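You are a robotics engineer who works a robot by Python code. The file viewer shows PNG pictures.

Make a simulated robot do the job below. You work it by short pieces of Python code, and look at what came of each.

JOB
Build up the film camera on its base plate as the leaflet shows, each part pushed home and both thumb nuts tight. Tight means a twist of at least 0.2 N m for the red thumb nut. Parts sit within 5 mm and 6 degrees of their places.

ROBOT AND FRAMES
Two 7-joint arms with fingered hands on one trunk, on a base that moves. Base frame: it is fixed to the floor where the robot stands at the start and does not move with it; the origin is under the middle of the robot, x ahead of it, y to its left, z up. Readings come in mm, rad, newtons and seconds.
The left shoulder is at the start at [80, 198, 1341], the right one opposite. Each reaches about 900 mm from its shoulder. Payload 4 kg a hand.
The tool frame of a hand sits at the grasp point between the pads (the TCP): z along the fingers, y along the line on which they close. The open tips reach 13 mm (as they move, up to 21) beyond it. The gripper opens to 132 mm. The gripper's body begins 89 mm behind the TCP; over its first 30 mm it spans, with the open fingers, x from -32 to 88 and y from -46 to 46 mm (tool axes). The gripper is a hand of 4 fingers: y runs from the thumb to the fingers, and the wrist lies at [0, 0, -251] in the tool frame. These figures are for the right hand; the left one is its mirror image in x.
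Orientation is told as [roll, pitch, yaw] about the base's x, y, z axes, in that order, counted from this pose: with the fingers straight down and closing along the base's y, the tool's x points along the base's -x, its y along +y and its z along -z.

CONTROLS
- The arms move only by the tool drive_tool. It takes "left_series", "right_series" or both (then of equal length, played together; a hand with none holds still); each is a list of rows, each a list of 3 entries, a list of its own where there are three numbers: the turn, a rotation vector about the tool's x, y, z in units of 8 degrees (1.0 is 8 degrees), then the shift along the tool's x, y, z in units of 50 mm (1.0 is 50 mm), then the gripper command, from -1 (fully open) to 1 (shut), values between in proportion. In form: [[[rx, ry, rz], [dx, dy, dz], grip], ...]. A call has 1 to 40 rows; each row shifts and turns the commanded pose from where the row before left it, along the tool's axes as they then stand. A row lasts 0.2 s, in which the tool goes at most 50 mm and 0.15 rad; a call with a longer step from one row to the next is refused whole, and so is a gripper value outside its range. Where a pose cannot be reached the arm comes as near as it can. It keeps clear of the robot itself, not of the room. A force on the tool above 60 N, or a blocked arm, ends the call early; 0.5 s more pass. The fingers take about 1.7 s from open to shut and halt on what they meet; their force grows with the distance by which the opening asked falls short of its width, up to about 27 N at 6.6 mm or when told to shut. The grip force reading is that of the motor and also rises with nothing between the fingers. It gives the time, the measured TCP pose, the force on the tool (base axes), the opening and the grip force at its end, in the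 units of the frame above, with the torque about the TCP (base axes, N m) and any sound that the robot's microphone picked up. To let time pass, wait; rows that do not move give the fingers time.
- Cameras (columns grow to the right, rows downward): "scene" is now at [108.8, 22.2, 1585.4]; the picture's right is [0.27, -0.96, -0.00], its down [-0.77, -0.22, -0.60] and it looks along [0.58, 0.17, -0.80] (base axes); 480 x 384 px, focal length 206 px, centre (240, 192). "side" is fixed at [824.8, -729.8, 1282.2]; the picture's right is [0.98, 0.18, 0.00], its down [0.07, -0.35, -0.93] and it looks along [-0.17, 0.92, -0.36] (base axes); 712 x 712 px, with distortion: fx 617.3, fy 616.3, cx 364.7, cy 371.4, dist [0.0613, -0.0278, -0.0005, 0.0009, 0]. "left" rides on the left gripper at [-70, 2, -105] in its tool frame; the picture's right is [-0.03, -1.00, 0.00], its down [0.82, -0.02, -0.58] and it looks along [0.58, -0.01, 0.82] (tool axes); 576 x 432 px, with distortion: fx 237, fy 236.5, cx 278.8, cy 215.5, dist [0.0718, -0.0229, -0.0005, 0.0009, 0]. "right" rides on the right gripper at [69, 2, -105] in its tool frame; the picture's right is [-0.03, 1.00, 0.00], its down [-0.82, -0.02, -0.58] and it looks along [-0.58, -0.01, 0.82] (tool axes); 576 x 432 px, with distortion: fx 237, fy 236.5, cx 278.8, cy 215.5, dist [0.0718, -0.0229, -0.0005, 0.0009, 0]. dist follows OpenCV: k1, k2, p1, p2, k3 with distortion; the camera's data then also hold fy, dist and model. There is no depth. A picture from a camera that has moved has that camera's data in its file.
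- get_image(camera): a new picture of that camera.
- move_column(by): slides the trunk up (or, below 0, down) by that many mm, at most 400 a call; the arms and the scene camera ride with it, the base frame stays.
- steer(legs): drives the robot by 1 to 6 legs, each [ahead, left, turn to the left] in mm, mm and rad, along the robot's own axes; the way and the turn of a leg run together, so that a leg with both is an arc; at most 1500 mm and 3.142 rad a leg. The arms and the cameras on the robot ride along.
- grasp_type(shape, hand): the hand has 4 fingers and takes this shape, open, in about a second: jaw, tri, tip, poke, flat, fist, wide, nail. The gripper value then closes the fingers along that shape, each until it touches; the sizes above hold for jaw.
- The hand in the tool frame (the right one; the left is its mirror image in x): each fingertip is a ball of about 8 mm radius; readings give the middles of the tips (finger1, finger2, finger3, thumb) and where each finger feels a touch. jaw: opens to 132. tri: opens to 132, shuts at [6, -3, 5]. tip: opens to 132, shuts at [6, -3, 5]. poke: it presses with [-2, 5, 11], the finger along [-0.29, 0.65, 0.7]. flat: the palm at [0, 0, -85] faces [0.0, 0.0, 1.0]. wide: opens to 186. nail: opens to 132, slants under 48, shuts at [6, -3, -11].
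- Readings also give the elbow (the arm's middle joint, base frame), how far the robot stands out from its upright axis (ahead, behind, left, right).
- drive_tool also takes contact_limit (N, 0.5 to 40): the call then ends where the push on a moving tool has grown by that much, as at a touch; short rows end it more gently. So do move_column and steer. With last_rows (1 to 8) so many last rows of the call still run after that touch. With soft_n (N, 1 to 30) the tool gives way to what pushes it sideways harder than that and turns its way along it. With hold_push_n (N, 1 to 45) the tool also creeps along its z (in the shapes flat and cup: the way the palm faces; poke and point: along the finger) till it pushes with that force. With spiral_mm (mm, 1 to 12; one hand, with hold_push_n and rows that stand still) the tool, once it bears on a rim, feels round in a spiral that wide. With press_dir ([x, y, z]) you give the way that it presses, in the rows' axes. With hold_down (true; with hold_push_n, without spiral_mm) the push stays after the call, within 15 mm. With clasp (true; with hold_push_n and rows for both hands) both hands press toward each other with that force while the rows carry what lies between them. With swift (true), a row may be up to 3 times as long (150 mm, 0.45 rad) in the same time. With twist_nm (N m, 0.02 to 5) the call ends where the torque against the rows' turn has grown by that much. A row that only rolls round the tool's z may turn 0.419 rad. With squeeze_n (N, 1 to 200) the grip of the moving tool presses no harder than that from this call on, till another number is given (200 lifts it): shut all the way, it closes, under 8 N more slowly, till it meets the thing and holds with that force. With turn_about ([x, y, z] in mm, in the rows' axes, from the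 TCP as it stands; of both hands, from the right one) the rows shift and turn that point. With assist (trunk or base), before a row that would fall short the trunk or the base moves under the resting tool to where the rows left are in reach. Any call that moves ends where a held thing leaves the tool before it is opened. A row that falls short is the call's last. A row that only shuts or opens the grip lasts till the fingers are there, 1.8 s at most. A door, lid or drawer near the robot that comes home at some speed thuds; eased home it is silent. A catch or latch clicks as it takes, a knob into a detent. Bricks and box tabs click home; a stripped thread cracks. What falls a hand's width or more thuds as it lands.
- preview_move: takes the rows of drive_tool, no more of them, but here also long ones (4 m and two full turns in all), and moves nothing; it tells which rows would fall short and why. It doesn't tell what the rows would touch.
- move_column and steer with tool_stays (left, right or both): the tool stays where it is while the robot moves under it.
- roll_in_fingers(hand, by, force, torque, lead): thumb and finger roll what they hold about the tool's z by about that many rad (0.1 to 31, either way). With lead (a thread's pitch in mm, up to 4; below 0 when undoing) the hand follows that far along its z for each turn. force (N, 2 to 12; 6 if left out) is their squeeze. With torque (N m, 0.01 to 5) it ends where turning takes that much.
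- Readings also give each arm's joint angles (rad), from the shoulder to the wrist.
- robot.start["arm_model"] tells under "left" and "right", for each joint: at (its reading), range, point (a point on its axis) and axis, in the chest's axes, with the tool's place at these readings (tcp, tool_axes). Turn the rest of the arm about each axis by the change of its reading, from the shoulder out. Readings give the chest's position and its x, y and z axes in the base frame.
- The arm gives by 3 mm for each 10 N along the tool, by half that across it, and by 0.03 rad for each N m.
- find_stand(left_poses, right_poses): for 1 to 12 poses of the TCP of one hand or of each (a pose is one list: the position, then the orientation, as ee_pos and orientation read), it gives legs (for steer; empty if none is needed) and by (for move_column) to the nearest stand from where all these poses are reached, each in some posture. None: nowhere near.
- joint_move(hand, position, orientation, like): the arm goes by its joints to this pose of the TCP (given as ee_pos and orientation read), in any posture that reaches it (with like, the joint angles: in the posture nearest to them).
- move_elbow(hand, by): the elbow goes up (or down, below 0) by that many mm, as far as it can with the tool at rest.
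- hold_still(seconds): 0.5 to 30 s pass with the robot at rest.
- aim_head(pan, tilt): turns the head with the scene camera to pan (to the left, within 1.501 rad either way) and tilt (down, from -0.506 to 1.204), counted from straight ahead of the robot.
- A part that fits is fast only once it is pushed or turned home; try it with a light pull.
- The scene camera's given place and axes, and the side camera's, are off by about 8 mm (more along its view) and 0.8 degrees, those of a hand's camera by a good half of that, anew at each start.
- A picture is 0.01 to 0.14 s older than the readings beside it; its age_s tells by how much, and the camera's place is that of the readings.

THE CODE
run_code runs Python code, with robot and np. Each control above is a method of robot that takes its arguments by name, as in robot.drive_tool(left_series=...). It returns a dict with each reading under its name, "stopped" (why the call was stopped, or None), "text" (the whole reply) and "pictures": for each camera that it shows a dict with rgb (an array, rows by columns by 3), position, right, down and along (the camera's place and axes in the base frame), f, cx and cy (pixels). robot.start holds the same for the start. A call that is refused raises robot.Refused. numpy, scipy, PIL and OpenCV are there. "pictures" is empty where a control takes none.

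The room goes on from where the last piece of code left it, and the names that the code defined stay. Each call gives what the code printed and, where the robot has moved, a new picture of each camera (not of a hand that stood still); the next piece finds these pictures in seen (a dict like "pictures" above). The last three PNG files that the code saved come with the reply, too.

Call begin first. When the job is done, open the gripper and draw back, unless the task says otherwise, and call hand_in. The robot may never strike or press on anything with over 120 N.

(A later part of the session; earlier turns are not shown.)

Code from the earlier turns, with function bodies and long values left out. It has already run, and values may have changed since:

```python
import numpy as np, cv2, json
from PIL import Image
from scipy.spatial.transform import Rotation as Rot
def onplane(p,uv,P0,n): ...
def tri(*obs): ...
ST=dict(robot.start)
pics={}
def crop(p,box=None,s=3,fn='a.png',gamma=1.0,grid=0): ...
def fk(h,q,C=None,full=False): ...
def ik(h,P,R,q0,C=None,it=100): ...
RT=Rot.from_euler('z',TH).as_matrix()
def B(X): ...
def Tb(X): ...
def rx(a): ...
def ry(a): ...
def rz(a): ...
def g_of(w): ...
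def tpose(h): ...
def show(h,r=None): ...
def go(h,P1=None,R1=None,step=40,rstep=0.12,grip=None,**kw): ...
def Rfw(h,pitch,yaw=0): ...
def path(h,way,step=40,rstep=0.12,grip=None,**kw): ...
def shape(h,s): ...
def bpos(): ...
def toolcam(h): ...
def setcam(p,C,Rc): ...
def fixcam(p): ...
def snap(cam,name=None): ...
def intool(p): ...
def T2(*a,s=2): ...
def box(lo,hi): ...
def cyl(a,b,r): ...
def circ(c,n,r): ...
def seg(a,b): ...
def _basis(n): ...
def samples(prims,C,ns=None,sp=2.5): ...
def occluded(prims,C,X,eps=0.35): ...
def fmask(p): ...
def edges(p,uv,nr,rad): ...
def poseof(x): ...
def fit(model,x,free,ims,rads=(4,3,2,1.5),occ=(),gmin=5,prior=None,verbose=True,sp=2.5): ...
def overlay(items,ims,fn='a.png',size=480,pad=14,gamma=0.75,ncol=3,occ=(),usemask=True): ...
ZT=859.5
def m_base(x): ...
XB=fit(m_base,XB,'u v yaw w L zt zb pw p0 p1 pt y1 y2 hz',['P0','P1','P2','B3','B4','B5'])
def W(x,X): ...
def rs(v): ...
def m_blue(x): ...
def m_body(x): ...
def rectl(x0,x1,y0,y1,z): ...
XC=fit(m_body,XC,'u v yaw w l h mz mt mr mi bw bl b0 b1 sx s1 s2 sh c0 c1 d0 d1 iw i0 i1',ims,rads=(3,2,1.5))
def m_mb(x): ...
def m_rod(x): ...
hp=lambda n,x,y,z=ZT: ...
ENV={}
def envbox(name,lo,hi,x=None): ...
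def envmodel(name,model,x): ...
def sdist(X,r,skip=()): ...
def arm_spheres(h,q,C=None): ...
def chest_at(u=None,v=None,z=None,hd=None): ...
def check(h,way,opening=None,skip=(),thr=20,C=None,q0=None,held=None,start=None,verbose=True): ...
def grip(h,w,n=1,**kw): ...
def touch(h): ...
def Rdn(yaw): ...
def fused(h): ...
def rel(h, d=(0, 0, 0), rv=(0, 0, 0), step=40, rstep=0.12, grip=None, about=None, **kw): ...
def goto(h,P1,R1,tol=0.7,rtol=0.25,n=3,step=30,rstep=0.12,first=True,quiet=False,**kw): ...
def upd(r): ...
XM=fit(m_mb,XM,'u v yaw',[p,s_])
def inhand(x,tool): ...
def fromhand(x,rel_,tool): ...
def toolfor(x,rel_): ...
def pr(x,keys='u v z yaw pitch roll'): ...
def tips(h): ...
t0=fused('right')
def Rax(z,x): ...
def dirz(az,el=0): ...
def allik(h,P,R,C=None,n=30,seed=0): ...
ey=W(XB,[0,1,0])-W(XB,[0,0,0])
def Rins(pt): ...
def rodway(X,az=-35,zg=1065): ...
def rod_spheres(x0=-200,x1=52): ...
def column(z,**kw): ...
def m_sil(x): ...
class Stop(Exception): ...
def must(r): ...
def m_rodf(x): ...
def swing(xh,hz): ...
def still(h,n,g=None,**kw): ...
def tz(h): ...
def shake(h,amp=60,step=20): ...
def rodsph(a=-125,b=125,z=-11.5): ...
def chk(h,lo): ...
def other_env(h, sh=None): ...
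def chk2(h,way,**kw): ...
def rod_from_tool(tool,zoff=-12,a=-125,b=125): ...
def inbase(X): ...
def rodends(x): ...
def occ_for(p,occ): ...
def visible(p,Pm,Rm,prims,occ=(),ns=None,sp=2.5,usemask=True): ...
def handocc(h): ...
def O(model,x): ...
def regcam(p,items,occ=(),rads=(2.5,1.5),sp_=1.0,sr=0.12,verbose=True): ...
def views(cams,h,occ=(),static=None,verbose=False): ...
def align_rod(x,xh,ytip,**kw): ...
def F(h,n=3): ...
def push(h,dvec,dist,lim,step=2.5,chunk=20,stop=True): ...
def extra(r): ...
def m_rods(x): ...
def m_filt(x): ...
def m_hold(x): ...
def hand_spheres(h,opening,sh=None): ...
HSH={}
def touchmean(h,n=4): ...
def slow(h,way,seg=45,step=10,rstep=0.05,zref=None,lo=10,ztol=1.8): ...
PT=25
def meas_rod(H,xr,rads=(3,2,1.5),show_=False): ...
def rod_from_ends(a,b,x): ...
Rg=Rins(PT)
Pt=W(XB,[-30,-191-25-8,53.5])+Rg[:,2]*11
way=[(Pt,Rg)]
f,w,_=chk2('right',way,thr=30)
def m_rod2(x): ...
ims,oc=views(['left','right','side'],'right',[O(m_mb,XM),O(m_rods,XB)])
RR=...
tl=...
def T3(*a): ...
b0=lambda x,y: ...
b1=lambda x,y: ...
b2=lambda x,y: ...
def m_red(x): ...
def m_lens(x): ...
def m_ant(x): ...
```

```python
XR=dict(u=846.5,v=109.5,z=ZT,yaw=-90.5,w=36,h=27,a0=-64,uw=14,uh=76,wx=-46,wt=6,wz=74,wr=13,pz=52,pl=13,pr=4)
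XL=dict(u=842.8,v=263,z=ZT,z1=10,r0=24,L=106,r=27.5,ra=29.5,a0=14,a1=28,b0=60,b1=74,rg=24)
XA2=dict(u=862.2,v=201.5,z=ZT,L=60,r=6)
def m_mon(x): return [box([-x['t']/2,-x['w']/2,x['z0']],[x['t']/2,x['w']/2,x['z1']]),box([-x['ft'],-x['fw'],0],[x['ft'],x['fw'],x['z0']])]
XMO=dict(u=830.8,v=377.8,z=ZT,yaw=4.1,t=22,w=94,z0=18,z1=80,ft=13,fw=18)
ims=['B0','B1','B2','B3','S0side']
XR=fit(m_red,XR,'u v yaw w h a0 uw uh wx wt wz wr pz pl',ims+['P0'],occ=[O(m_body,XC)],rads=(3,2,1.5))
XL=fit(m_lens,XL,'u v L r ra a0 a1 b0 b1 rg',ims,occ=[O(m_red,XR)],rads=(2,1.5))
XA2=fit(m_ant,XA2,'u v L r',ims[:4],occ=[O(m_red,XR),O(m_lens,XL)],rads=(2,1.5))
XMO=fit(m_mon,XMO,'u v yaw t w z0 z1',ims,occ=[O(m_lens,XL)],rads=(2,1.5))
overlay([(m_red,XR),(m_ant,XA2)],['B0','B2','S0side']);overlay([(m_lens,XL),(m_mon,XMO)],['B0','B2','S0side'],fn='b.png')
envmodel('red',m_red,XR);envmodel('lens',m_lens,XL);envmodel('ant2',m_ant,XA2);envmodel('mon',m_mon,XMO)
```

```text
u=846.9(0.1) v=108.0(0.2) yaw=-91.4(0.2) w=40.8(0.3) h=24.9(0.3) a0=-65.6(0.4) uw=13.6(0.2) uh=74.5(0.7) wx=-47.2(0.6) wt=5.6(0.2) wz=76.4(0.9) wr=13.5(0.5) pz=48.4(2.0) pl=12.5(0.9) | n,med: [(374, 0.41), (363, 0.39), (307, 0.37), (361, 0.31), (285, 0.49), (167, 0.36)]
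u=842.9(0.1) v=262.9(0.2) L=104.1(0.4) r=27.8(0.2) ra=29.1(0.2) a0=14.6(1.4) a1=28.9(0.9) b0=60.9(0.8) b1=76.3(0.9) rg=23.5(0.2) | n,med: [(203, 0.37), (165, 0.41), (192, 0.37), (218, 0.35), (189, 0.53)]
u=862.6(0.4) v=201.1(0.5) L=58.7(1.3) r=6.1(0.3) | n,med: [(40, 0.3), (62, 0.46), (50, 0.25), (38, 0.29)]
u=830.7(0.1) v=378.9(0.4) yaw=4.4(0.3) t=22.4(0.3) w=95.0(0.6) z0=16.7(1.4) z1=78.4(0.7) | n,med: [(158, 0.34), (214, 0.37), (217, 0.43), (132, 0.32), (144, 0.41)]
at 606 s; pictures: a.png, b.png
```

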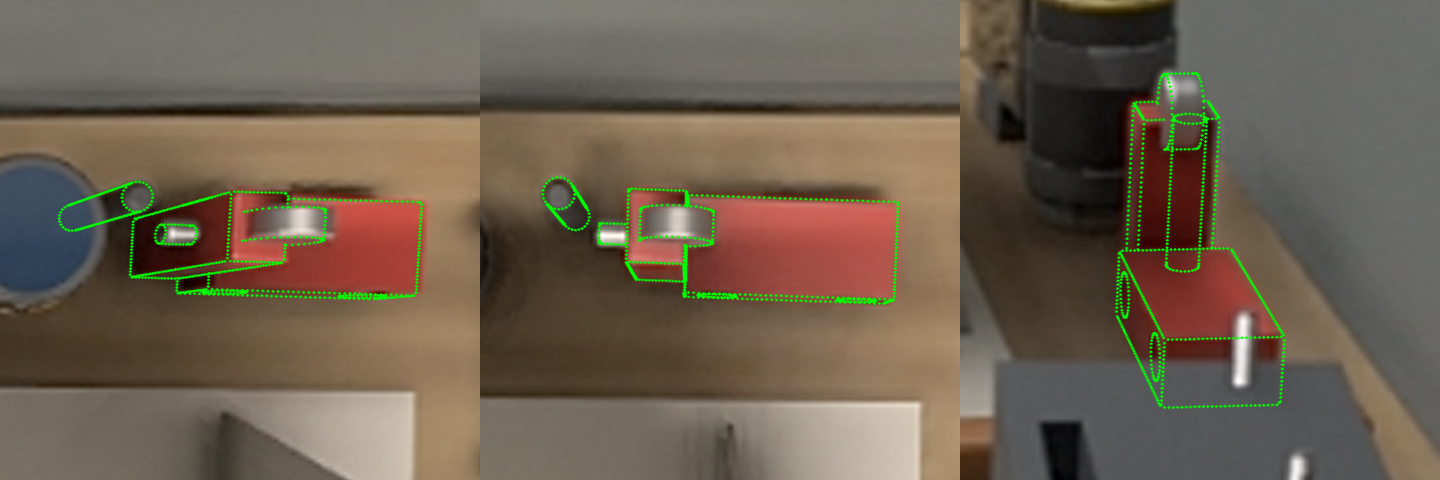

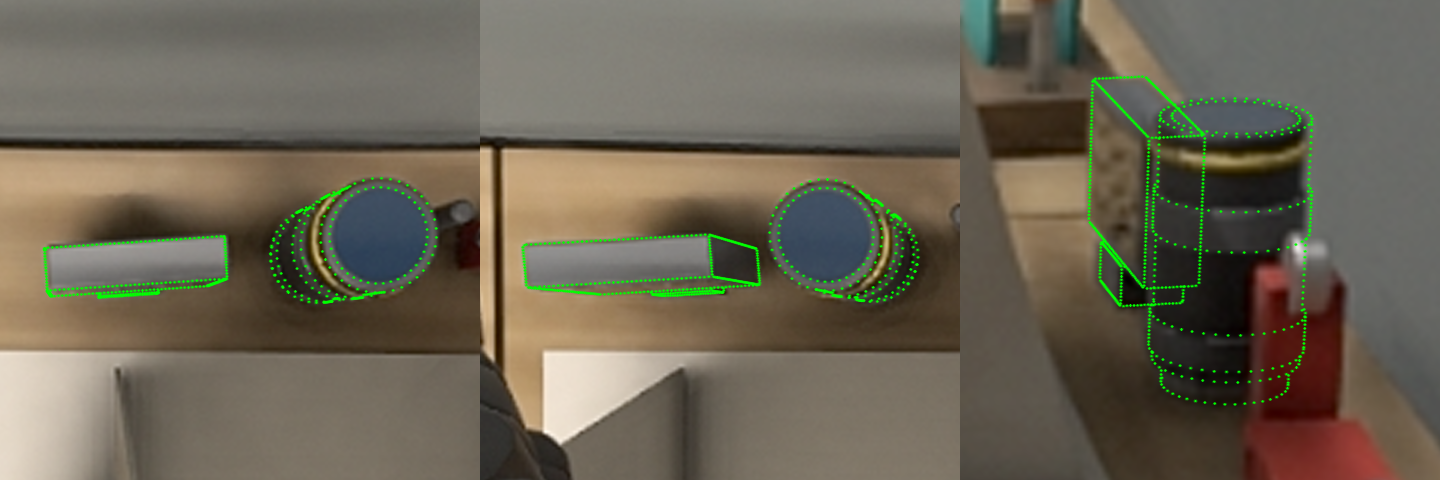

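```python
envbox('handle',[752,-85,ZT],[890,0,885]);envbox('topplate',[480,25,ZT],[520,145,900])
def Rred(tv,tu,flip=False):
    Pm,Rm=poseof(XR);R=Rm@Rdn(180 if flip else 0)
    return ry(-tu)@rx(tv)@R
def best(h,P,R,bases,opening,skip=(),qseed=None,top=6):
    out=[]
    for (bu,bv,cz,hd) in bases:
        C=chest_at(bu,bv,cz,hd)
        for q0 in(qseed or [[0,0.3,0.4,0.7,2.4,2.0,0],[0,0.9,-0.4,0.9,2.4,2.0,0]]):
            q,ep,er=ik(h,B(P),RT@R,q0,C)
            if ep>1 or er>0.01: continue
            HS=hand_spheres(h,opening);A=arm_spheres(h,q,C);X=np.vstack([HS[:,:3]@R.T+P,A[:,:3]]);r=np.r_[HS[:,3],A[:,3]]
            D=sdist(X,r,skip);out.append((D['leaflet'][0],(bu,bv,cz,hd),{k:round(v[0]) for k,v in D.items() if v[0]<40},q))
    out.sort(key=lambda o:-o[0])
    for o in out[:top]: print(o[1],o[2],o[3])
HSH['left']=HSH['right']='jaw'
for h,bases in(('left',[(bu,bv,1430,0) for bu in(170,200,230) for bv in(-400,-250,-100)]),('right',[(bu,bv,1430,0) for bu in(170,200,230) for bv in(-100,50,200)])):
  for tv,tu in((0,3),(12,3),(22,3)):
    R=Rred(tv,tu,flip=(h=='right'));P=W(XR,[0,0,22 if tv==0 else 16])-R[:,2]*5
    print(h,tv,tu,'z',R[:,2],'cam',R[:,0]*(1 if h=='right' else -1));best(h,P,R,bases,50,skip=('red','table'),top=2)
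```

```text
left 0 3 z [ 0.05  0.   -1.  ] cam [-0.03 -1.   -0.  ]
(200, -250, 1430, 0) {'wall': 0, 'leaflet': 3, 'leafletfoot': 24, 'leafletrib': 9} [ 0.28  1.1  -0.21  0.33  2.77  1.38  2.44]
(200, -250, 1430, 0) {'wall': 0, 'leaflet': 3, 'leafletfoot': 24, 'leafletrib': 9} [ 0.28  1.1  -0.21  0.33  2.77  1.38  2.44]
left 12 3 z [ 0.05  0.21 -0.98] cam [-0.01 -0.98 -0.21]
(200, -250, 1430, 0) {'wall': 0, 'leaflet': -12, 'leafletfoot': 19, 'leafletrib': 10, 'apron': 32} [ 0.19  0.91 -0.09  0.49  2.52  1.45  2.58]
(200, -250, 1430, 0) {'wall': 0, 'leaflet': -12, 'leafletfoot': 19, 'leafletrib': 10, 'apron': 32} [ 0.19  1.01 -0.29  0.6   2.51  1.46  2.57]
left 22 3 z [ 0.05  0.37 -0.93] cam [-0.01 -0.93 -0.38]
(200, -250, 1430, 0) {'wall': 0, 'leaflet': 10, 'leafletfoot': 17, 'leafletrib': 15, 'apron': 29} [ 0.11  0.91 -0.1   0.46  2.33  1.42  2.74]
(200, -250, 1430, 0) {'wall': 0, 'leaflet': 10, 'leafletfoot': 17, 'leafletrib': 15, 'apron': 29} [ 0.11  1.01 -0.31  0.57  2.33  1.43  2.74]
right 0 3 z [ 0.05  0.   -1.  ] cam [-0.03 -1.   -0.  ]
(200, 200, 1430, 0) {'wall': 0, 'leaflet': -8, 'leafletfoot': 24, 'leafletrib': 9} [-0.18  0.78  0.13  0.46  2.67  1.56 -0.25]
(200, 200, 1430, 0) {'wall': 0, 'leaflet': -10, 'leafletfoot': 24, 'leafletrib': 9} [-0.18  0.99 -0.36  0.77  2.65  1.62 -0.27]
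right 12 3 z [ 0.05  0.21 -0.98] cam [-0.01 -0.98 -0.21]
(230, 200, 1430, 0) {'wall': 0, 'leaflet': -23, 'leafletfoot': 19, 'leafletrib': 10, 'apron': 32} [-0.09  0.5   0.31  0.66  2.84  1.68 -0.42]
(230, 200, 1430, 0) {'wall': 0, 'leaflet': -26, 'leafletfoot': 19, 'leafletrib': 10, 'apron': 32} [-0.09  0.81 -0.39  1.1   2.81  1.75 -0.44]
right 22 3 z [ 0.05  0.37 -0.93] cam [-0.01 -0.93 -0.38]
at 606 s; pictures: none, as the robot has not moved
```

```python
print('topR',T2(('B2',794,545),('B3',277,466)),'topL',T2(('B0',419,543),('B1',2*86.5,2*269)) if False else '')
print('botR',T2(('B2',660,632),('B3',424,597),('P0',316,447)),'footR',T2(('B2',658,436),('B3',431,404),('P0',304,144)),'ribR',T2(('B2',573,447),('B3',345,412),('B0',840,448)),'ribL',T2(('B2',313,446),('B0',582,446)))
print('topL',onplane(pics['B0'],(209.5,271.3),[748,0,1123],[0,0,1]))
for tv,tu in((10,4),(16,4),(22,4)):
    R=Rred(tv,tu,flip=True);P=W(XR,[0,0,16])-R[:,2]*5
    print(tv,tu);best('right',P,R,[(bu,bv,cz,hd) for bu in(180,230) for bv in(-150,-80) for cz in(1330,1380,1430) for hd in(20,40)],50,skip=('red','table','apron'),top=3,qseed=[[0,0.3,0.4,0.7,2.4,2.0,0]])
```

```text
topR (array([ 742.15,   46.83, 1124.32]), [0.1, 0.1]) topL 
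botR (array([590.56,  46.93, 867.54]), [1.4, 1.5, 1.3]) footR (array([781.42,  47.96, 862.17]), [0.1, 0.5, 0.5]) ribR (array([770.83, 131.05, 862.93]), [1.2, 0.8, 0.4]) ribL (array([769.37, 381.67, 864.78]), [0.7, 0.7])
topL [ 739.21  467.58 1123.  ]
10 4
(230, -150, 1380, 20) {'wall': 1, 'leaflet': 3, 'leafletfoot': 19, 'leafletrib': 8} [-0.33  0.94  0.03  0.43  2.82  1.46  0.25]
(230, -150, 1330, 20) {'wall': 1, 'leaflet': -1, 'leafletfoot': 19, 'leafletrib': 8} [-0.33  0.8   0.23  0.56  2.71  1.71  0.17]
(180, -150, 1430, 40) {'wall': 1, 'leaflet': -2, 'leafletfoot': 19, 'leafletrib': 8} [0.11 0.77 0.08 0.52 2.84 1.44 0.17]
16 4
(230, -150, 1330, 20) {'wall': 1, 'leaflet': 19, 'leafletfoot': 18, 'leafletrib': 11} [-0.29  0.69  0.29  0.66  2.81  1.7   0.14]
(230, -150, 1330, 40) {'wall': 1, 'leaflet': 18, 'leafletfoot': 18, 'leafletrib': 11} [0.09 0.28 0.56 0.96 2.7  1.94 0.02]
(230, -150, 1380, 40) {'wall': 1, 'leaflet': 17, 'leafletfoot': 18, 'leafletrib': 11} [0.09 0.32 0.45 0.91 2.79 1.76 0.08]
22 4
(230, -150, 1330, 40) {'wall': 1, 'leaflet': 37, 'leafletfoot': 16, 'leafletrib': 14} [0.14 0.23 0.56 1.02 2.83 1.87 0.01]
(180, -150, 1330, 40) {'wall': 1, 'leaflet': 35, 'leafletfoot': 16, 'leafletrib': 14} [ 0.19  0.56  0.15  1.07  2.85  1.85 -0.04]
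(230, -80, 1330, 20) {'wall': 1, 'leaflet': 35, 'leafletfoot': 16, 'leafletrib': 14} [-0.15  0.45  0.32  1.02  2.85  1.86 -0.05]
at 606 s; pictures: none, as the robot has not moved
```

```python
for k in('leaflet','leafletfoot','leafletrib'): ENV.pop(k)
envbox('leaflet',[0,47,0],[4,468,307],dict(u=585,v=0,z=ZT,pitch=30.5));envbox('leafletfoot',[585,47,ZT],[782,468,ZT+4])
for vv in(131,382):
    for k in range(6): envbox('leafletrib',[640,vv-3,ZT],[771-k*9,vv+3,ZT+35*(k+1)])
def score(h,P,R,base,opening,skip,q0=(0,0.3,0.4,0.7,2.4,2.0,0)):
    C=chest_at(*base);q,ep,er=ik(h,B(P),RT@R,q0,C)
    if ep>1 or er>0.01: return None
    HS=hand_spheres(h,opening);A=arm_spheres(h,q,C);X=np.vstack([HS[:,:3]@R.T+P,A[:,:3]]);r=np.r_[HS[:,3],A[:,3]]
    return q,{k:round(v[0]) for k,v in sdist(X,r,skip).items() if v[0]<45}
R=Rred(20,5,flip=True);P=W(XR,[0,0,16])-R[:,2]*5
for base in[(bu,bv,cz,hd) for bu in(220,260) for bv in(-160,) for cz in(1240,1280,1320) for hd in(20,35)]:
    print(base,score('right',P,R,base,50,('red','table','apron','leafletfoot')))
```

```text
(220, -160, 1240, 20) (array([-0.28,  0.67,  0.44,  0.74,  2.75,  1.91,  0.06]), {'wall': 2, 'leaflet': 30, 'leafletrib': 20})
(220, -160, 1240, 35) (array([ 0.01,  0.38,  0.65,  0.95,  2.66,  2.1 , -0.04]), {'wall': 2, 'base': 35, 'leaflet': 31, 'leafletrib': 20})
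(220, -160, 1280, 20) (array([-0.28,  0.67,  0.37,  0.72,  2.82,  1.79,  0.1 ]), {'wall': 2, 'leaflet': 30, 'leafletrib': 20})
(220, -160, 1280, 35) (array([0.01, 0.37, 0.57, 0.94, 2.73, 1.97, 0.01]), {'wall': 2, 'leaflet': 30, 'leafletrib': 20})
(220, -160, 1320, 20) (array([-0.28,  0.8 ,  0.  ,  0.9 ,  2.85,  1.71,  0.12]), {'wall': 2, 'leaflet': 29, 'leafletrib': 20})
(220, -160, 1320, 35) (array([0.01, 0.38, 0.5 , 0.91, 2.8 , 1.84, 0.06]), {'wall': 2, 'leaflet': 29, 'leafletrib': 20})
(260, -160, 1240, 20) (array([-0.32,  0.5 ,  0.56,  0.88,  2.69,  2.01,  0.06]), {'wall': 2, 'leaflet': 33, 'leafletrib': 20})
(260, -160, 1240, 35) (array([-0.04,  0.24,  0.74,  1.06,  2.61,  2.17, -0.02]), {'wall': 2, 'base': 18, 'rods': 39, 'leaflet': 33, 'leafletrib': 20})
(260, -160, 1280, 20) (array([-0.32,  0.49,  0.49,  0.87,  2.75,  1.89,  0.11]), {'wall': 2, 'leaflet': 32, 'leafletrib': 20})
(260, -160, 1280, 35) (array([-0.04,  0.22,  0.66,  1.06,  2.68,  2.04,  0.03]), {'wall': 2, 'base': 45, 'leaflet': 32, 'leafletrib': 20})
(260, -160, 1320, 20) (array([-0.32,  0.5 ,  0.41,  0.83,  2.82,  1.76,  0.15]), {'wall': 2, 'leaflet': 31, 'leafletrib': 20})
(260, -160, 1320, 35) (array([-0.04,  0.23,  0.58,  1.04,  2.75,  1.9 ,  0.08]), {'wall': 2, 'leaflet': 31, 'leafletrib': 20})
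at 606 s; pictures: none, as the robot has not moved
```

```python
HSH.clear()
def check_base(seq,thr=40,held={},skip=()):
    b,h0=bpos();cur=np.array([b[0],b[1],ST['chest position'][2],h0]);worst={}
    for tgt in seq:
        tgt=np.array(tgt,float)
        for s in np.linspace(0,1,12)[1:]:
            c=cur+(tgt-cur)*s;C=chest_at(*c)
            for h in('left','right'):
                q=ST[h+'_joint angles'];T=fk(h,q,C);P,R=Tb(T[:3,3]),RT.T@T[:3,:3];HS=hand_spheres(h,ST[h+'_opening'])
                if h in held: HS=np.vstack([HS,held[h]])
                A=arm_spheres(h,q,C);X=np.vstack([HS[:,:3]@R.T+P,A[:,:3]]);r=np.r_[HS[:,3],A[:,3]]
                for n,(d_,i) in sdist(X,r,skip).items():
                    if d_<thr and d_<worst.get((h,n),99): worst[(h,n)]=round(float(d_))
        cur=tgt
    print('base check',worst);return worst
def stand(u,v,cz,hd,order='zxr',minc=15,**kw):
    b,h0=bpos();c=[b[0],b[1],ST['chest position'][2],h0];seq=[]
    for o in order:
        c=list(c)
        if o=='z': c[2]=cz
        if o=='x': c[0],c[1]=u,v
        if o=='r': c[3]=hd
        seq.append(c)
    w=check_base(seq,**kw)
    if w and min(w.values())<minc: raise Stop('base check')
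    for o in order:
        b,h0=bpos()
        if o=='z' and abs(cz-ST['chest position'][2])>4: must(column(cz))
        if o=='x' and np.hypot(u-b[0],v-b[1])>8:
            d_=rz(-h0)@(np.array([u,v,0])-b);r=upd(robot.steer(legs=[[float(d_[0]),float(d_[1]),0]]));extra(r);must(r)
        if o=='r' and abs(hd-h0)>1: r=upd(robot.steer(legs=[[0,0,float(np.radians(hd-h0))]]));extra(r);must(r)
    print('stand',bpos(),ST['chest position'][2])
def safe(h,way,minc=8,thr=30,held=None,skip=(),opening=None,**kw):
    f,w,qs=chk2(h,way,thr=thr,held=held,skip=skip,opening=opening)
    if f or min([v[0] for v in w.values()]+[99])<minc: raise Stop('check')
    return must(path(h,way,**kw))
def relpose(ahead,left,dz,R):
    b,h0=bpos();return b+rz(h0)@np.array([ahead,left,0])+[0,0,ST['chest position'][2]+dz],rz(h0)@R
shape('right','jaw')
safe('left',[relpose(450,200,-300,Rfw('left',35)),relpose(420,330,-250,Rfw('left',35,15))])
safe('right',[relpose(490,-280,-190,Rins(45))],grip=g_of(50))
stand(220,-160,1300,35,order='xrz');show('right');show('left')
```

```text
check left IKfail [] near {} q_end [ 0.44 -0.63  1.12  2.01  2.32  2.43  0.52]
left T-pos [ 438.89  160.1  1148.1 ] ori [   0.11   35.12 -165.3 ] F [ 0.07 -0.12 -0.4 ] M [ 0.02  0.   -0.04] open 131.7 gf 0.0 q [ 0.45 -0.61  1.1   2.02  2.31  2.44  0.51] 
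check right IKfail [] near {} q_end [ 0.28 -0.63  1.32  1.84  2.52  2.19 -0.88]
right T-pos [ 503.48 -450.57 1209.5 ] ori [-44.98   0.34  85.08] F [-0.22 -0.04 -0.2 ] M [-0.02 -0.    0.02] open 55.9 gf 1.0 q [ 0.28 -0.61  1.31  1.84  2.51  2.2  -0.9 ] 
base check {}
stand (array([ 216.08, -160.77,    0.  ]), np.float64(34.89312972346713)) 1303.3
right T-pos [ 779.57 -109.54 1110.6 ] ori [-45.15   0.34 120.09] F [ 0.   -0.73  0.5 ] M [0. 0. 0.] open 49.2 gf 0.3 q [ 0.28 -0.6   1.29  1.85  2.5   2.2  -0.89] 
left T-pos [ 375.2   354.54 1051.3 ] ori [  -0.06   35.29 -130.41] F [ 1.    0.23 -0.5 ] M [-0.04  0.    0.03] open 131.7 gf 0.0 q [ 0.45 -0.59  1.07  2.03  2.31  2.44  0.51]
at 617 s; pictures: scene, right, left, side
```

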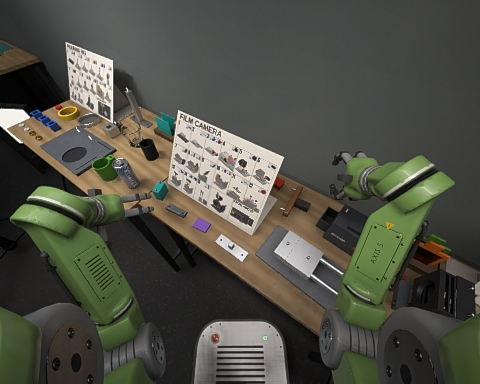

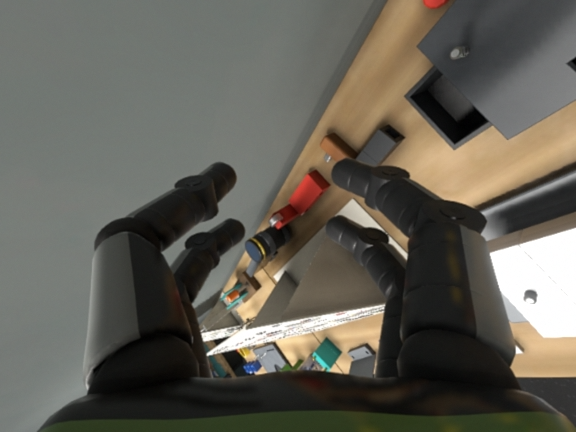

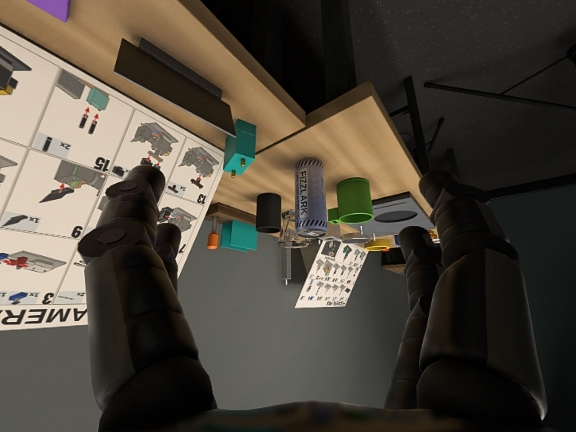

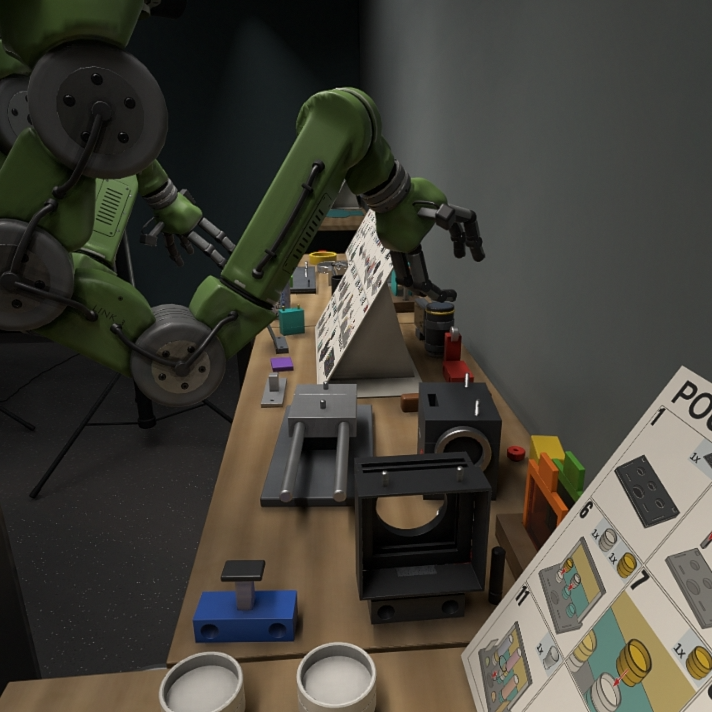

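```python
Rg=Rred(20,5,flip=True);Pg=W(XR,[0,0,16])-Rg[:,2]*5
way=[([815,0,1040],Rred(25,10,flip=True)),(Pg-Rg[:,2]*100+[-8,0,0],Rg)]
safe('right',way,step=25);snap('right','R0')
safe('right',[(Pg-Rg[:,2]*45+[-5,0,0],Rg)],step=15,contact_limit=4,minc=3);still('right',2,quiet=True);snap('right','R1');s_=snap('side')
XR=fit(m_red,XR,'u v yaw w h a0 uw uh wx wt wz wr',['R0','R1','B1','B2',s_],occ=[handocc('right'),O(m_body,XC)],rads=(3,2,1.5))
x=fit(m_red,XR,'u v yaw',['R1'],rads=(2,1.5));overlay([(m_red,XR)],['R0','R1',s_])
```

```text
check right IKfail [] near {'wall': (18, 1, 'finger'), 'leaflet': (29, 1, 'palm')} q_end [ 0.04  0.23  0.87  0.97  2.58  2.25 -0.14]
right T-pos [829.31  70.21 973.9 ] ori [ -4.64 -19.94  90.53] F [-0.8 -0.6 -0.1] M [-0.01 -0.01  0.01] open 49.6 gf 0.1 q [ 0.04  0.23  0.87  0.98  2.57  2.27 -0.16] 
check right IKfail [] near {'wall': (11, 0, 'finger'), 'red': (21, 0, 'finger')} q_end [ 0.02  0.29  0.7   0.94  2.69  2.05 -0.03]
right T-pos [838.53  93.05 921.  ] ori [ -4.76 -20.    90.01] F [-0.56 -0.15  0.1 ] M [ 0.03 -0.01  0.02] open 49.6 gf 0.0 q [ 0.02  0.29  0.7   0.95  2.69  2.05 -0.03] 
u=847.0(0.1) v=108.4(0.2) yaw=-91.3(0.1) w=40.1(0.2) h=25.3(0.3) a0=-65.4(0.5) uw=13.7(0.1) uh=74.5(0.4) wx=-45.4(0.8) wt=6.1(0.2) wz=76.7(0.5) wr=12.2(0.3) | n,med: [(358, 0.38), (274, 0.46), (359, 0.34), (257, 0.35), (199, 0.55)]
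u=847.3(0.1) v=108.8(0.2) yaw=-91.2(0.1) | n,med: [(273, 0.36)]
at 623 s; pictures: scene, right, side, a.png
```

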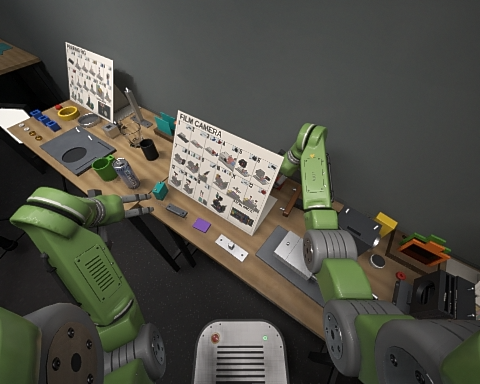

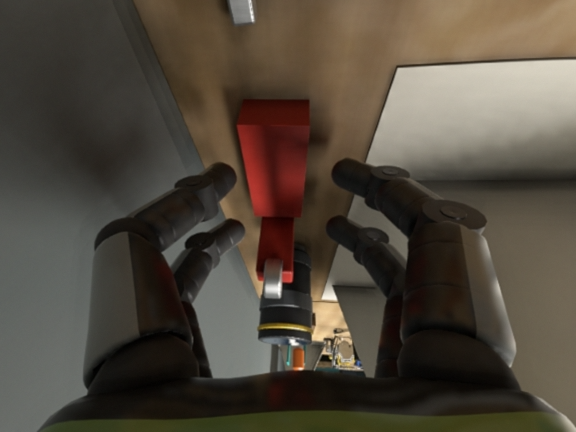

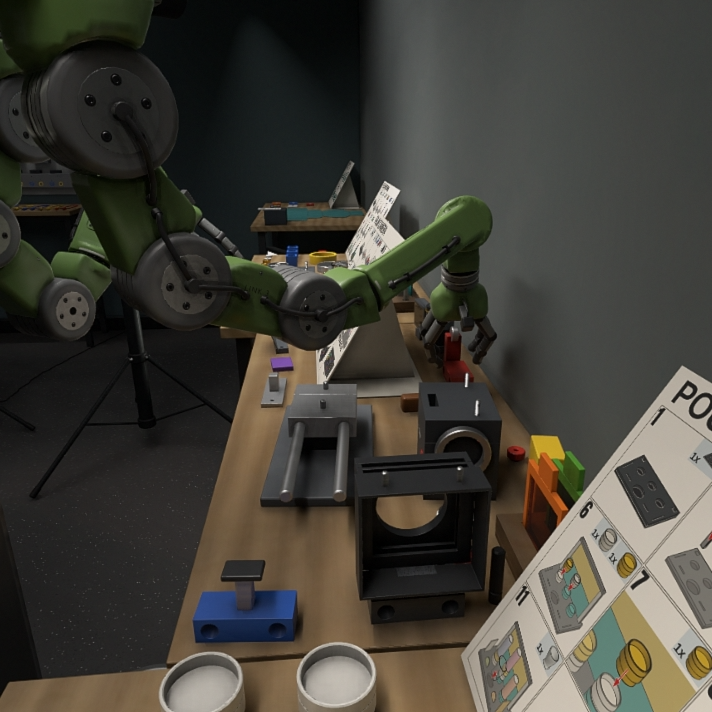

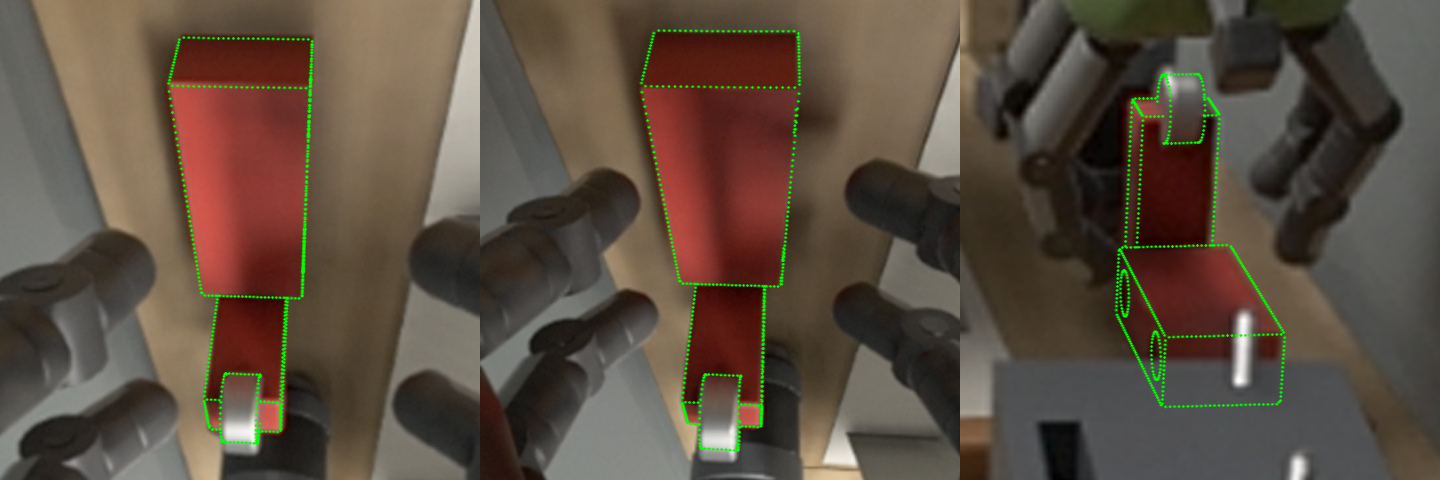

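```python
Rg=Rred(20,5,flip=True);Pg=W(XR,[1,0,16.5])-Rg[:,2]*5
must(goto('right',Pg-Rg[:,2]*22+[1,0,0],Rg,step=8,contact_limit=3,tol=1.0))
must(go('right',Pg,Rg,step=5,contact_limit=3));p=snap('right');print(p['tool'][0]-Pg)
must(grip('right',None,n=4,squeeze_n=22));tips('right')
t0=fused('right');HR=inhand(XR,t0)
must(rel('right',[-3,0,18],step=6));tips('right');print(F('right'))
p=snap('right');s_=snap('side');x=fromhand(XR,HR,p['tool']);pr(x)
x=fit(m_red,x,'u v z yaw pitch roll',[p,s_],occ=[handocc('right'),O(m_body,XC)]);overlay([(m_red,x)],[p,s_])
```

```text
right at [845.55  99.37 901.21] err [ 0.23 -1.17  0.07] [ 0.05  0.1  -0.08] F [ 0.69  0.22 -0.4 ] q [ 0.01  0.33  0.64  0.92  2.74  1.97 -0.  ] chestz 1302.0
right T-pos [845.52 104.06 884.3 ] ori [ -4.87 -20.    90.47] F [ 0.52  0.37 -0.3 ] M [-0.01  0.    0.01] open 49.6 gf 0.0 q [0.01 0.35 0.59 0.89 2.77 1.9  0.03] STOP: stopped in row 5 (right hand): the force on the tool changed by as much as was asked; the commanded pose now lies on the row's line, as far along as the tool got
Traceback (most recent call last):
  File "code87", line 4, in <module>
    must(go('right',Pg,Rg,step=5,contact_limit=3));p=snap('right');print(p['tool'][0]-Pg)
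    ~~~~^^^^^^^^^^^^^^^^^^^^^^^^^^^^^^^^^^^^^^^^^^
  File "code41", line 4, in must
    if r is not None and r['stopped']: raise Stop(r['stopped'])
                                       ^^^^^^^^^^^^^^^^^^^^^^^^
Stop: stopped in row 5 (right hand): the force on the tool changed by as much as was asked; the commanded pose now lies on the row's line, as far along as the tool got
at 629 s; pictures: scene, right, side
```

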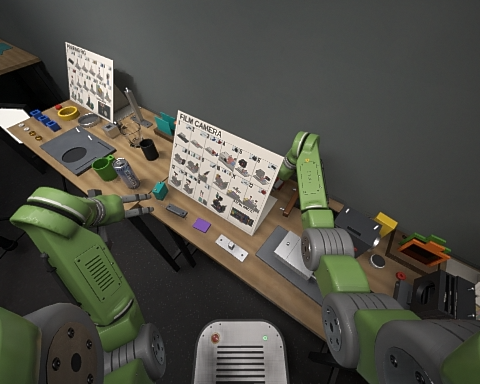

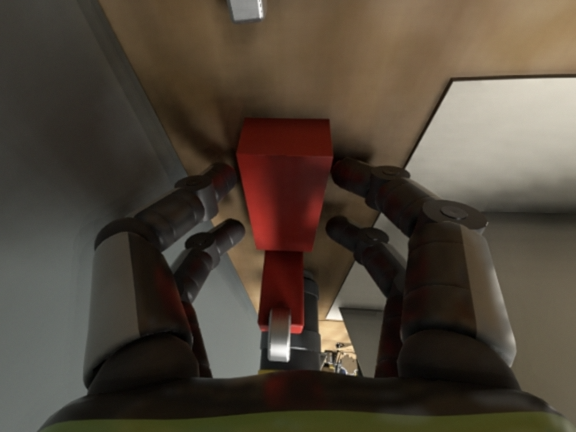

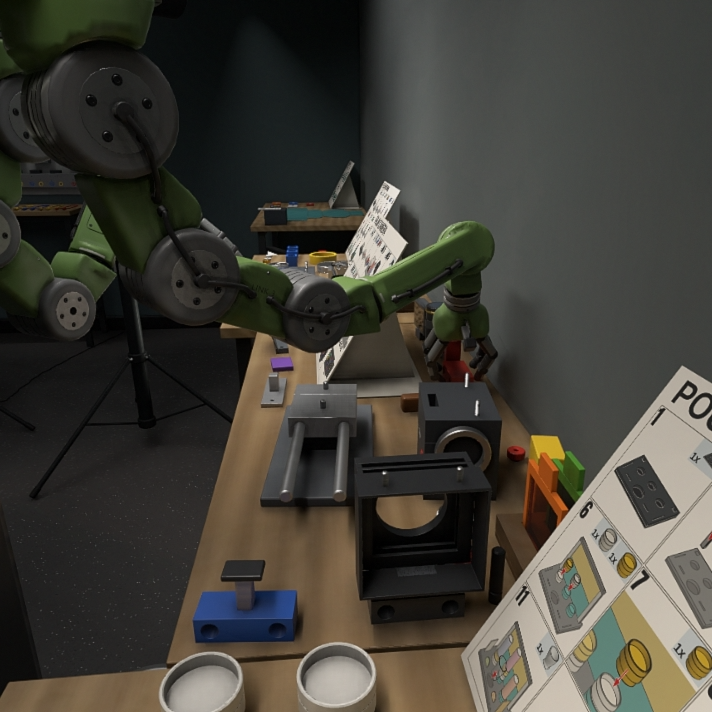

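```python
r=rel('right',Rg[:,2]*3,step=1,contact_limit=3);print(F('right'),ST.get('right_touch'));print(fused('right')[0]-Pg)
must(grip('right',None,n=4,squeeze_n=22));tips('right')
t0=fused('right');HR=inhand(XR,t0)
must(rel('right',[-3,0,18],step=6));tips('right');print(F('right'))
p=snap('right');s_=snap('side');x=fromhand(XR,HR,p['tool']);pr(x)
x=fit(m_red,x,'u v z yaw pitch roll',[p,s_],occ=[handocc('right'),O(m_body,XC)]);overlay([(m_red,x)],[p,s_])
```

```text
right T-pos [846.44 106.19 884.6 ] ori [ -4.87 -20.    90.47] F [0.15 0.16 0.5 ] M [ 0.03  0.   -0.01] open 50.0 gf 0.0 q [0.01 0.36 0.58 0.89 2.77 1.9  0.03] STOP: stopped in row 3 (right hand): the force on the tool changed by as much as was asked; the commanded pose now lies on the row's line, as far along as the tool got
[ 0.18 -0.09 -0.02] [[22.4, 32.7, 14.6], None, None, None]
[-0.05  0.77  3.19]
right T-pos [846.43 106.5  884.1 ] ori [ -4.87 -20.05  90.64] F [-0.08  0.44 -0.5 ] M [ 0.02 -0.01  0.05] open 34.3 gf 22.3 q [0.01 0.36 0.58 0.89 2.77 1.89 0.03] 
tips [[18.1, 25.7, 5.1], [-18.0, 24.2, 5.7], [-18.1, -24.6, 4.9], [19.4, -24.1, 5.2]] touch [[18.1, 21.0, 4.4], [-17.4, 20.2, 5.3], [-17.8, -19.9, 5.9], [18.2, -18.9, 3.7]]
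right T-pos [843.09 104.65 902.5 ] ori [ -4.7  -20.23  90.47] F [ 0.11  0.38 -3.  ] M [-0.09 -0.   -0.02] open 34.3 gf 22.6 q [0.   0.34 0.63 0.91 2.74 1.96 0.01] 
tips [[18.1, 25.7, 5.1], [-18.0, 24.2, 5.7], [-18.1, -24.6, 4.9], [19.4, -24.1, 5.2]] touch [[18.7, 21.2, 5.3], [-17.5, 19.6, 5.9], [-18.4, -20.7, 6.4], [18.6, -18.8, 4.1]]
[-0.07 -0.13 -2.39]
u=843.2 v=107.3 z=876.9 yaw=-91.4 pitch=0.1 roll=-0.2
u=843.6(0.2) v=108.2(0.4) z=877.8(0.3) yaw=-91.7(0.2) pitch=0.3(0.3) roll=-0.1(0.3) | n,med: [(164, 0.29), (107, 0.49)]
at 635 s; pictures: scene, right, side, a.png
```

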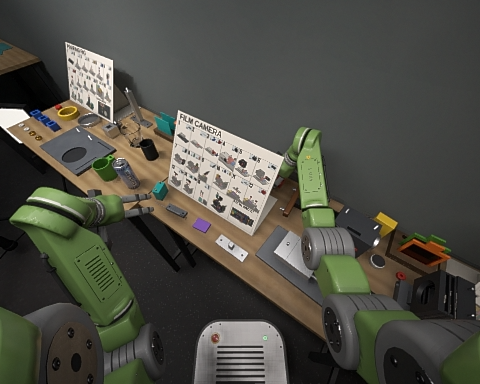

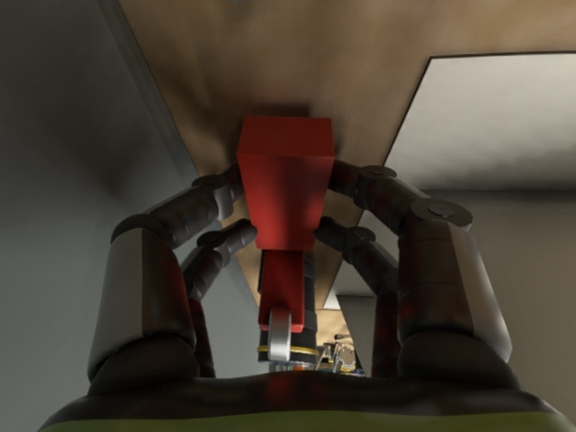

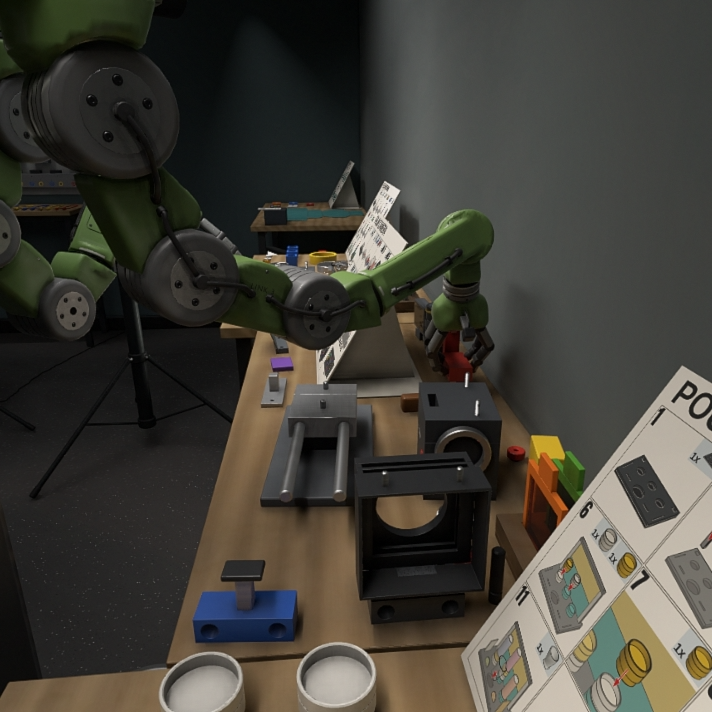

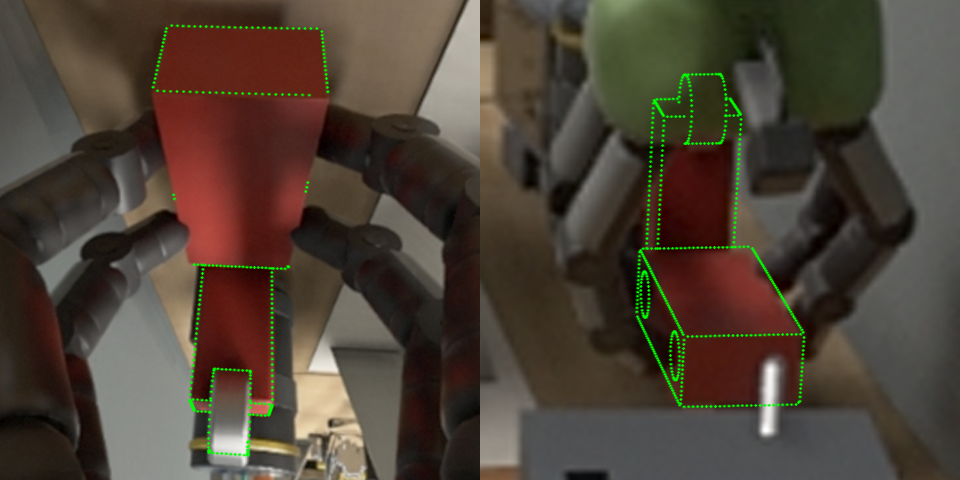

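```python
def heldsph(model,x,H,res=14):
    S=[]
    for q in model(x):
        if q[0]=='box':
            lo,hi=np.minimum(q[1],q[2]),np.maximum(q[1],q[2]);r=min(3.,(hi-lo).min()/2)
            g=[np.linspace(lo[i]+r,hi[i]-r,max(2,int((hi[i]-lo[i])/res)+1)) for i in range(3)]
            G=np.stack(np.meshgrid(*g),-1).reshape(-1,3);on=(np.isclose(G,lo+r)|np.isclose(G,hi-r)).any(1);S+=[(*p_,r) for p_ in G[on]]
        elif q[0] in('cyl','sil'):
            n,a,b=_basis(q[2]-q[1]);L=np.linalg.norm(q[2]-q[1]);r=min(3.,q[3],L/2)
            for s in np.linspace(r,L-r,max(2,int(L/res)+1)):
                for t in np.arange(10)*np.pi/5: S.append((*(q[1]+n*s+(q[3]-r)*(np.cos(t)*a+np.sin(t)*b)),r))
    S=np.array(S);S[:,:3]=S[:,:3]@H[1].T+H[0];return S
HR=inhand(x,p['tool']);del ENV['red'];hs=heldsph(m_red,XR,HR)
P,R=tpose('right')
safe('right',[([835,70,960],R),([815,-30,1050],R)],held=hs,step=15,minc=3);print(tz('right'))
stand(20,-150,1410,0,order='zxr',held={'right':hs});print(tz('right'));show('right');show('left')
```

```text
check right IKfail [] near {'wall': (11, 0, 'finger'), 'ant2': (27, 0, 'held')} q_end [ 0.22 -0.01  1.31  0.96  2.32  2.7  -0.58]
right T-pos [ 816.37  -30.51 1049.3 ] ori [ -4.53 -20.51  90.41] F [-0.33 -0.43 -3.2 ] M [ 0.05 -0.04  0.02] open 29.7 gf 22.4 q [ 0.23 -0.02  1.3   0.96  2.33  2.7  -0.58] 
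n=2 open 29.7 gf 22.4 touch z [5.2, 4.0]
base check {('right', 'leaflet'): 13}
Traceback (most recent call last):
  File "code89", line 17, in <module>
    stand(20,-150,1410,0,order='zxr',held={'right':hs});print(tz('right'));show('right');show('left')
    ~~~~~^^^^^^^^^^^^^^^^^^^^^^^^^^^^^^^^^^^^^^^^^^^^^^
  File "code85", line 26, in stand
    if w and min(w.values())<minc: raise Stop('base check')
                                   ^^^^^^^^^^^^^^^^^^^^^^^^
Stop: base check
at 638 s; pictures: scene, right, side
```

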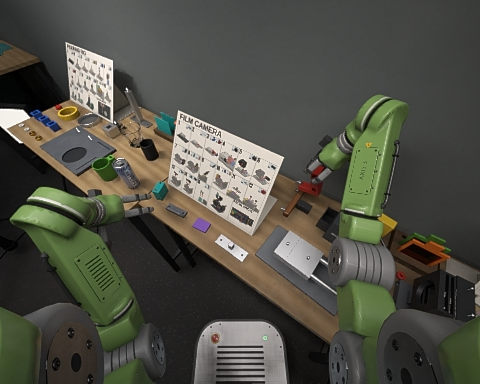

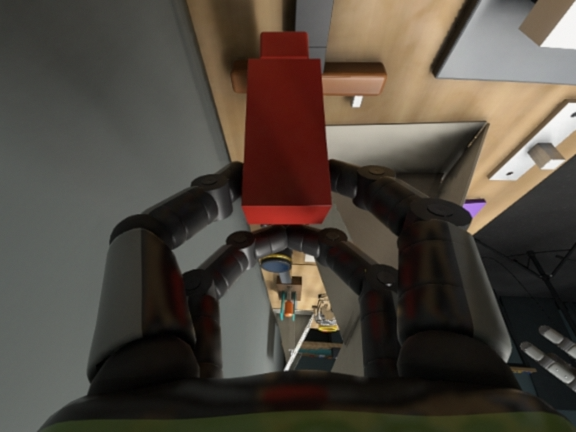

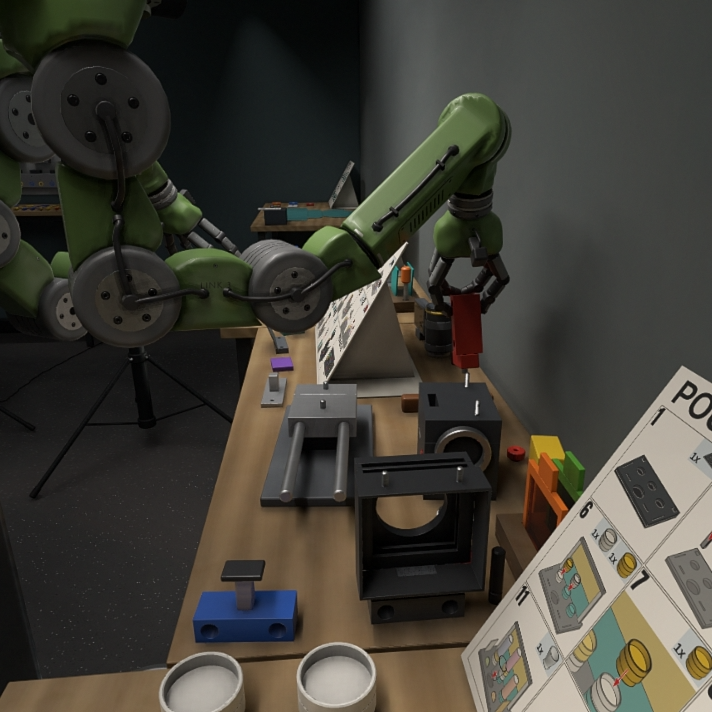

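```python
r=upd(robot.hold_still(seconds=2));tips('right');print(r['right_mean force'])
p=snap('right','RH');s_=snap('side','RHs');P,R=p['tool'];pin=P+R@[18,0,5]
Pm,Rm=poseof(XR);yb=R@HR[1][:,1]
best_=None
def hang(ang,loc=(17,0,13.5)):
    Rb=Rot.from_rotvec(yb*np.radians(ang)).as_matrix()@(R@HR[1]);o=pin-Rb@np.array(loc)
    return dict(XR,u=o[0],v=o[1],z=o[2],R=Rb,yaw=0,pitch=0,roll=0)
print(poseof(hang(-70))[1])
overlay([(m_red,hang(-70))],[p,s_],fn='a.png',pad=30);overlay([(m_red,hang(-110))],[p,s_],fn='b.png',pad=30)
```

```text
tips [[17.3, 25.5, 5.3], [-18.8, 6.2, -1.3], [-18.6, -4.3, -1.8], [19.4, -24.1, 5.2]] touch [[19.0, 20.6, 4.6], None, None, [19.4, -19.6, 5.7]]
[-0.23, 0.12, -2.46]
[[-0.01  1.    0.03]
 [-0.35 -0.03  0.94]
 [ 0.94 -0.    0.35]]
at 640 s; pictures: scene, side, a.png, b.png
```

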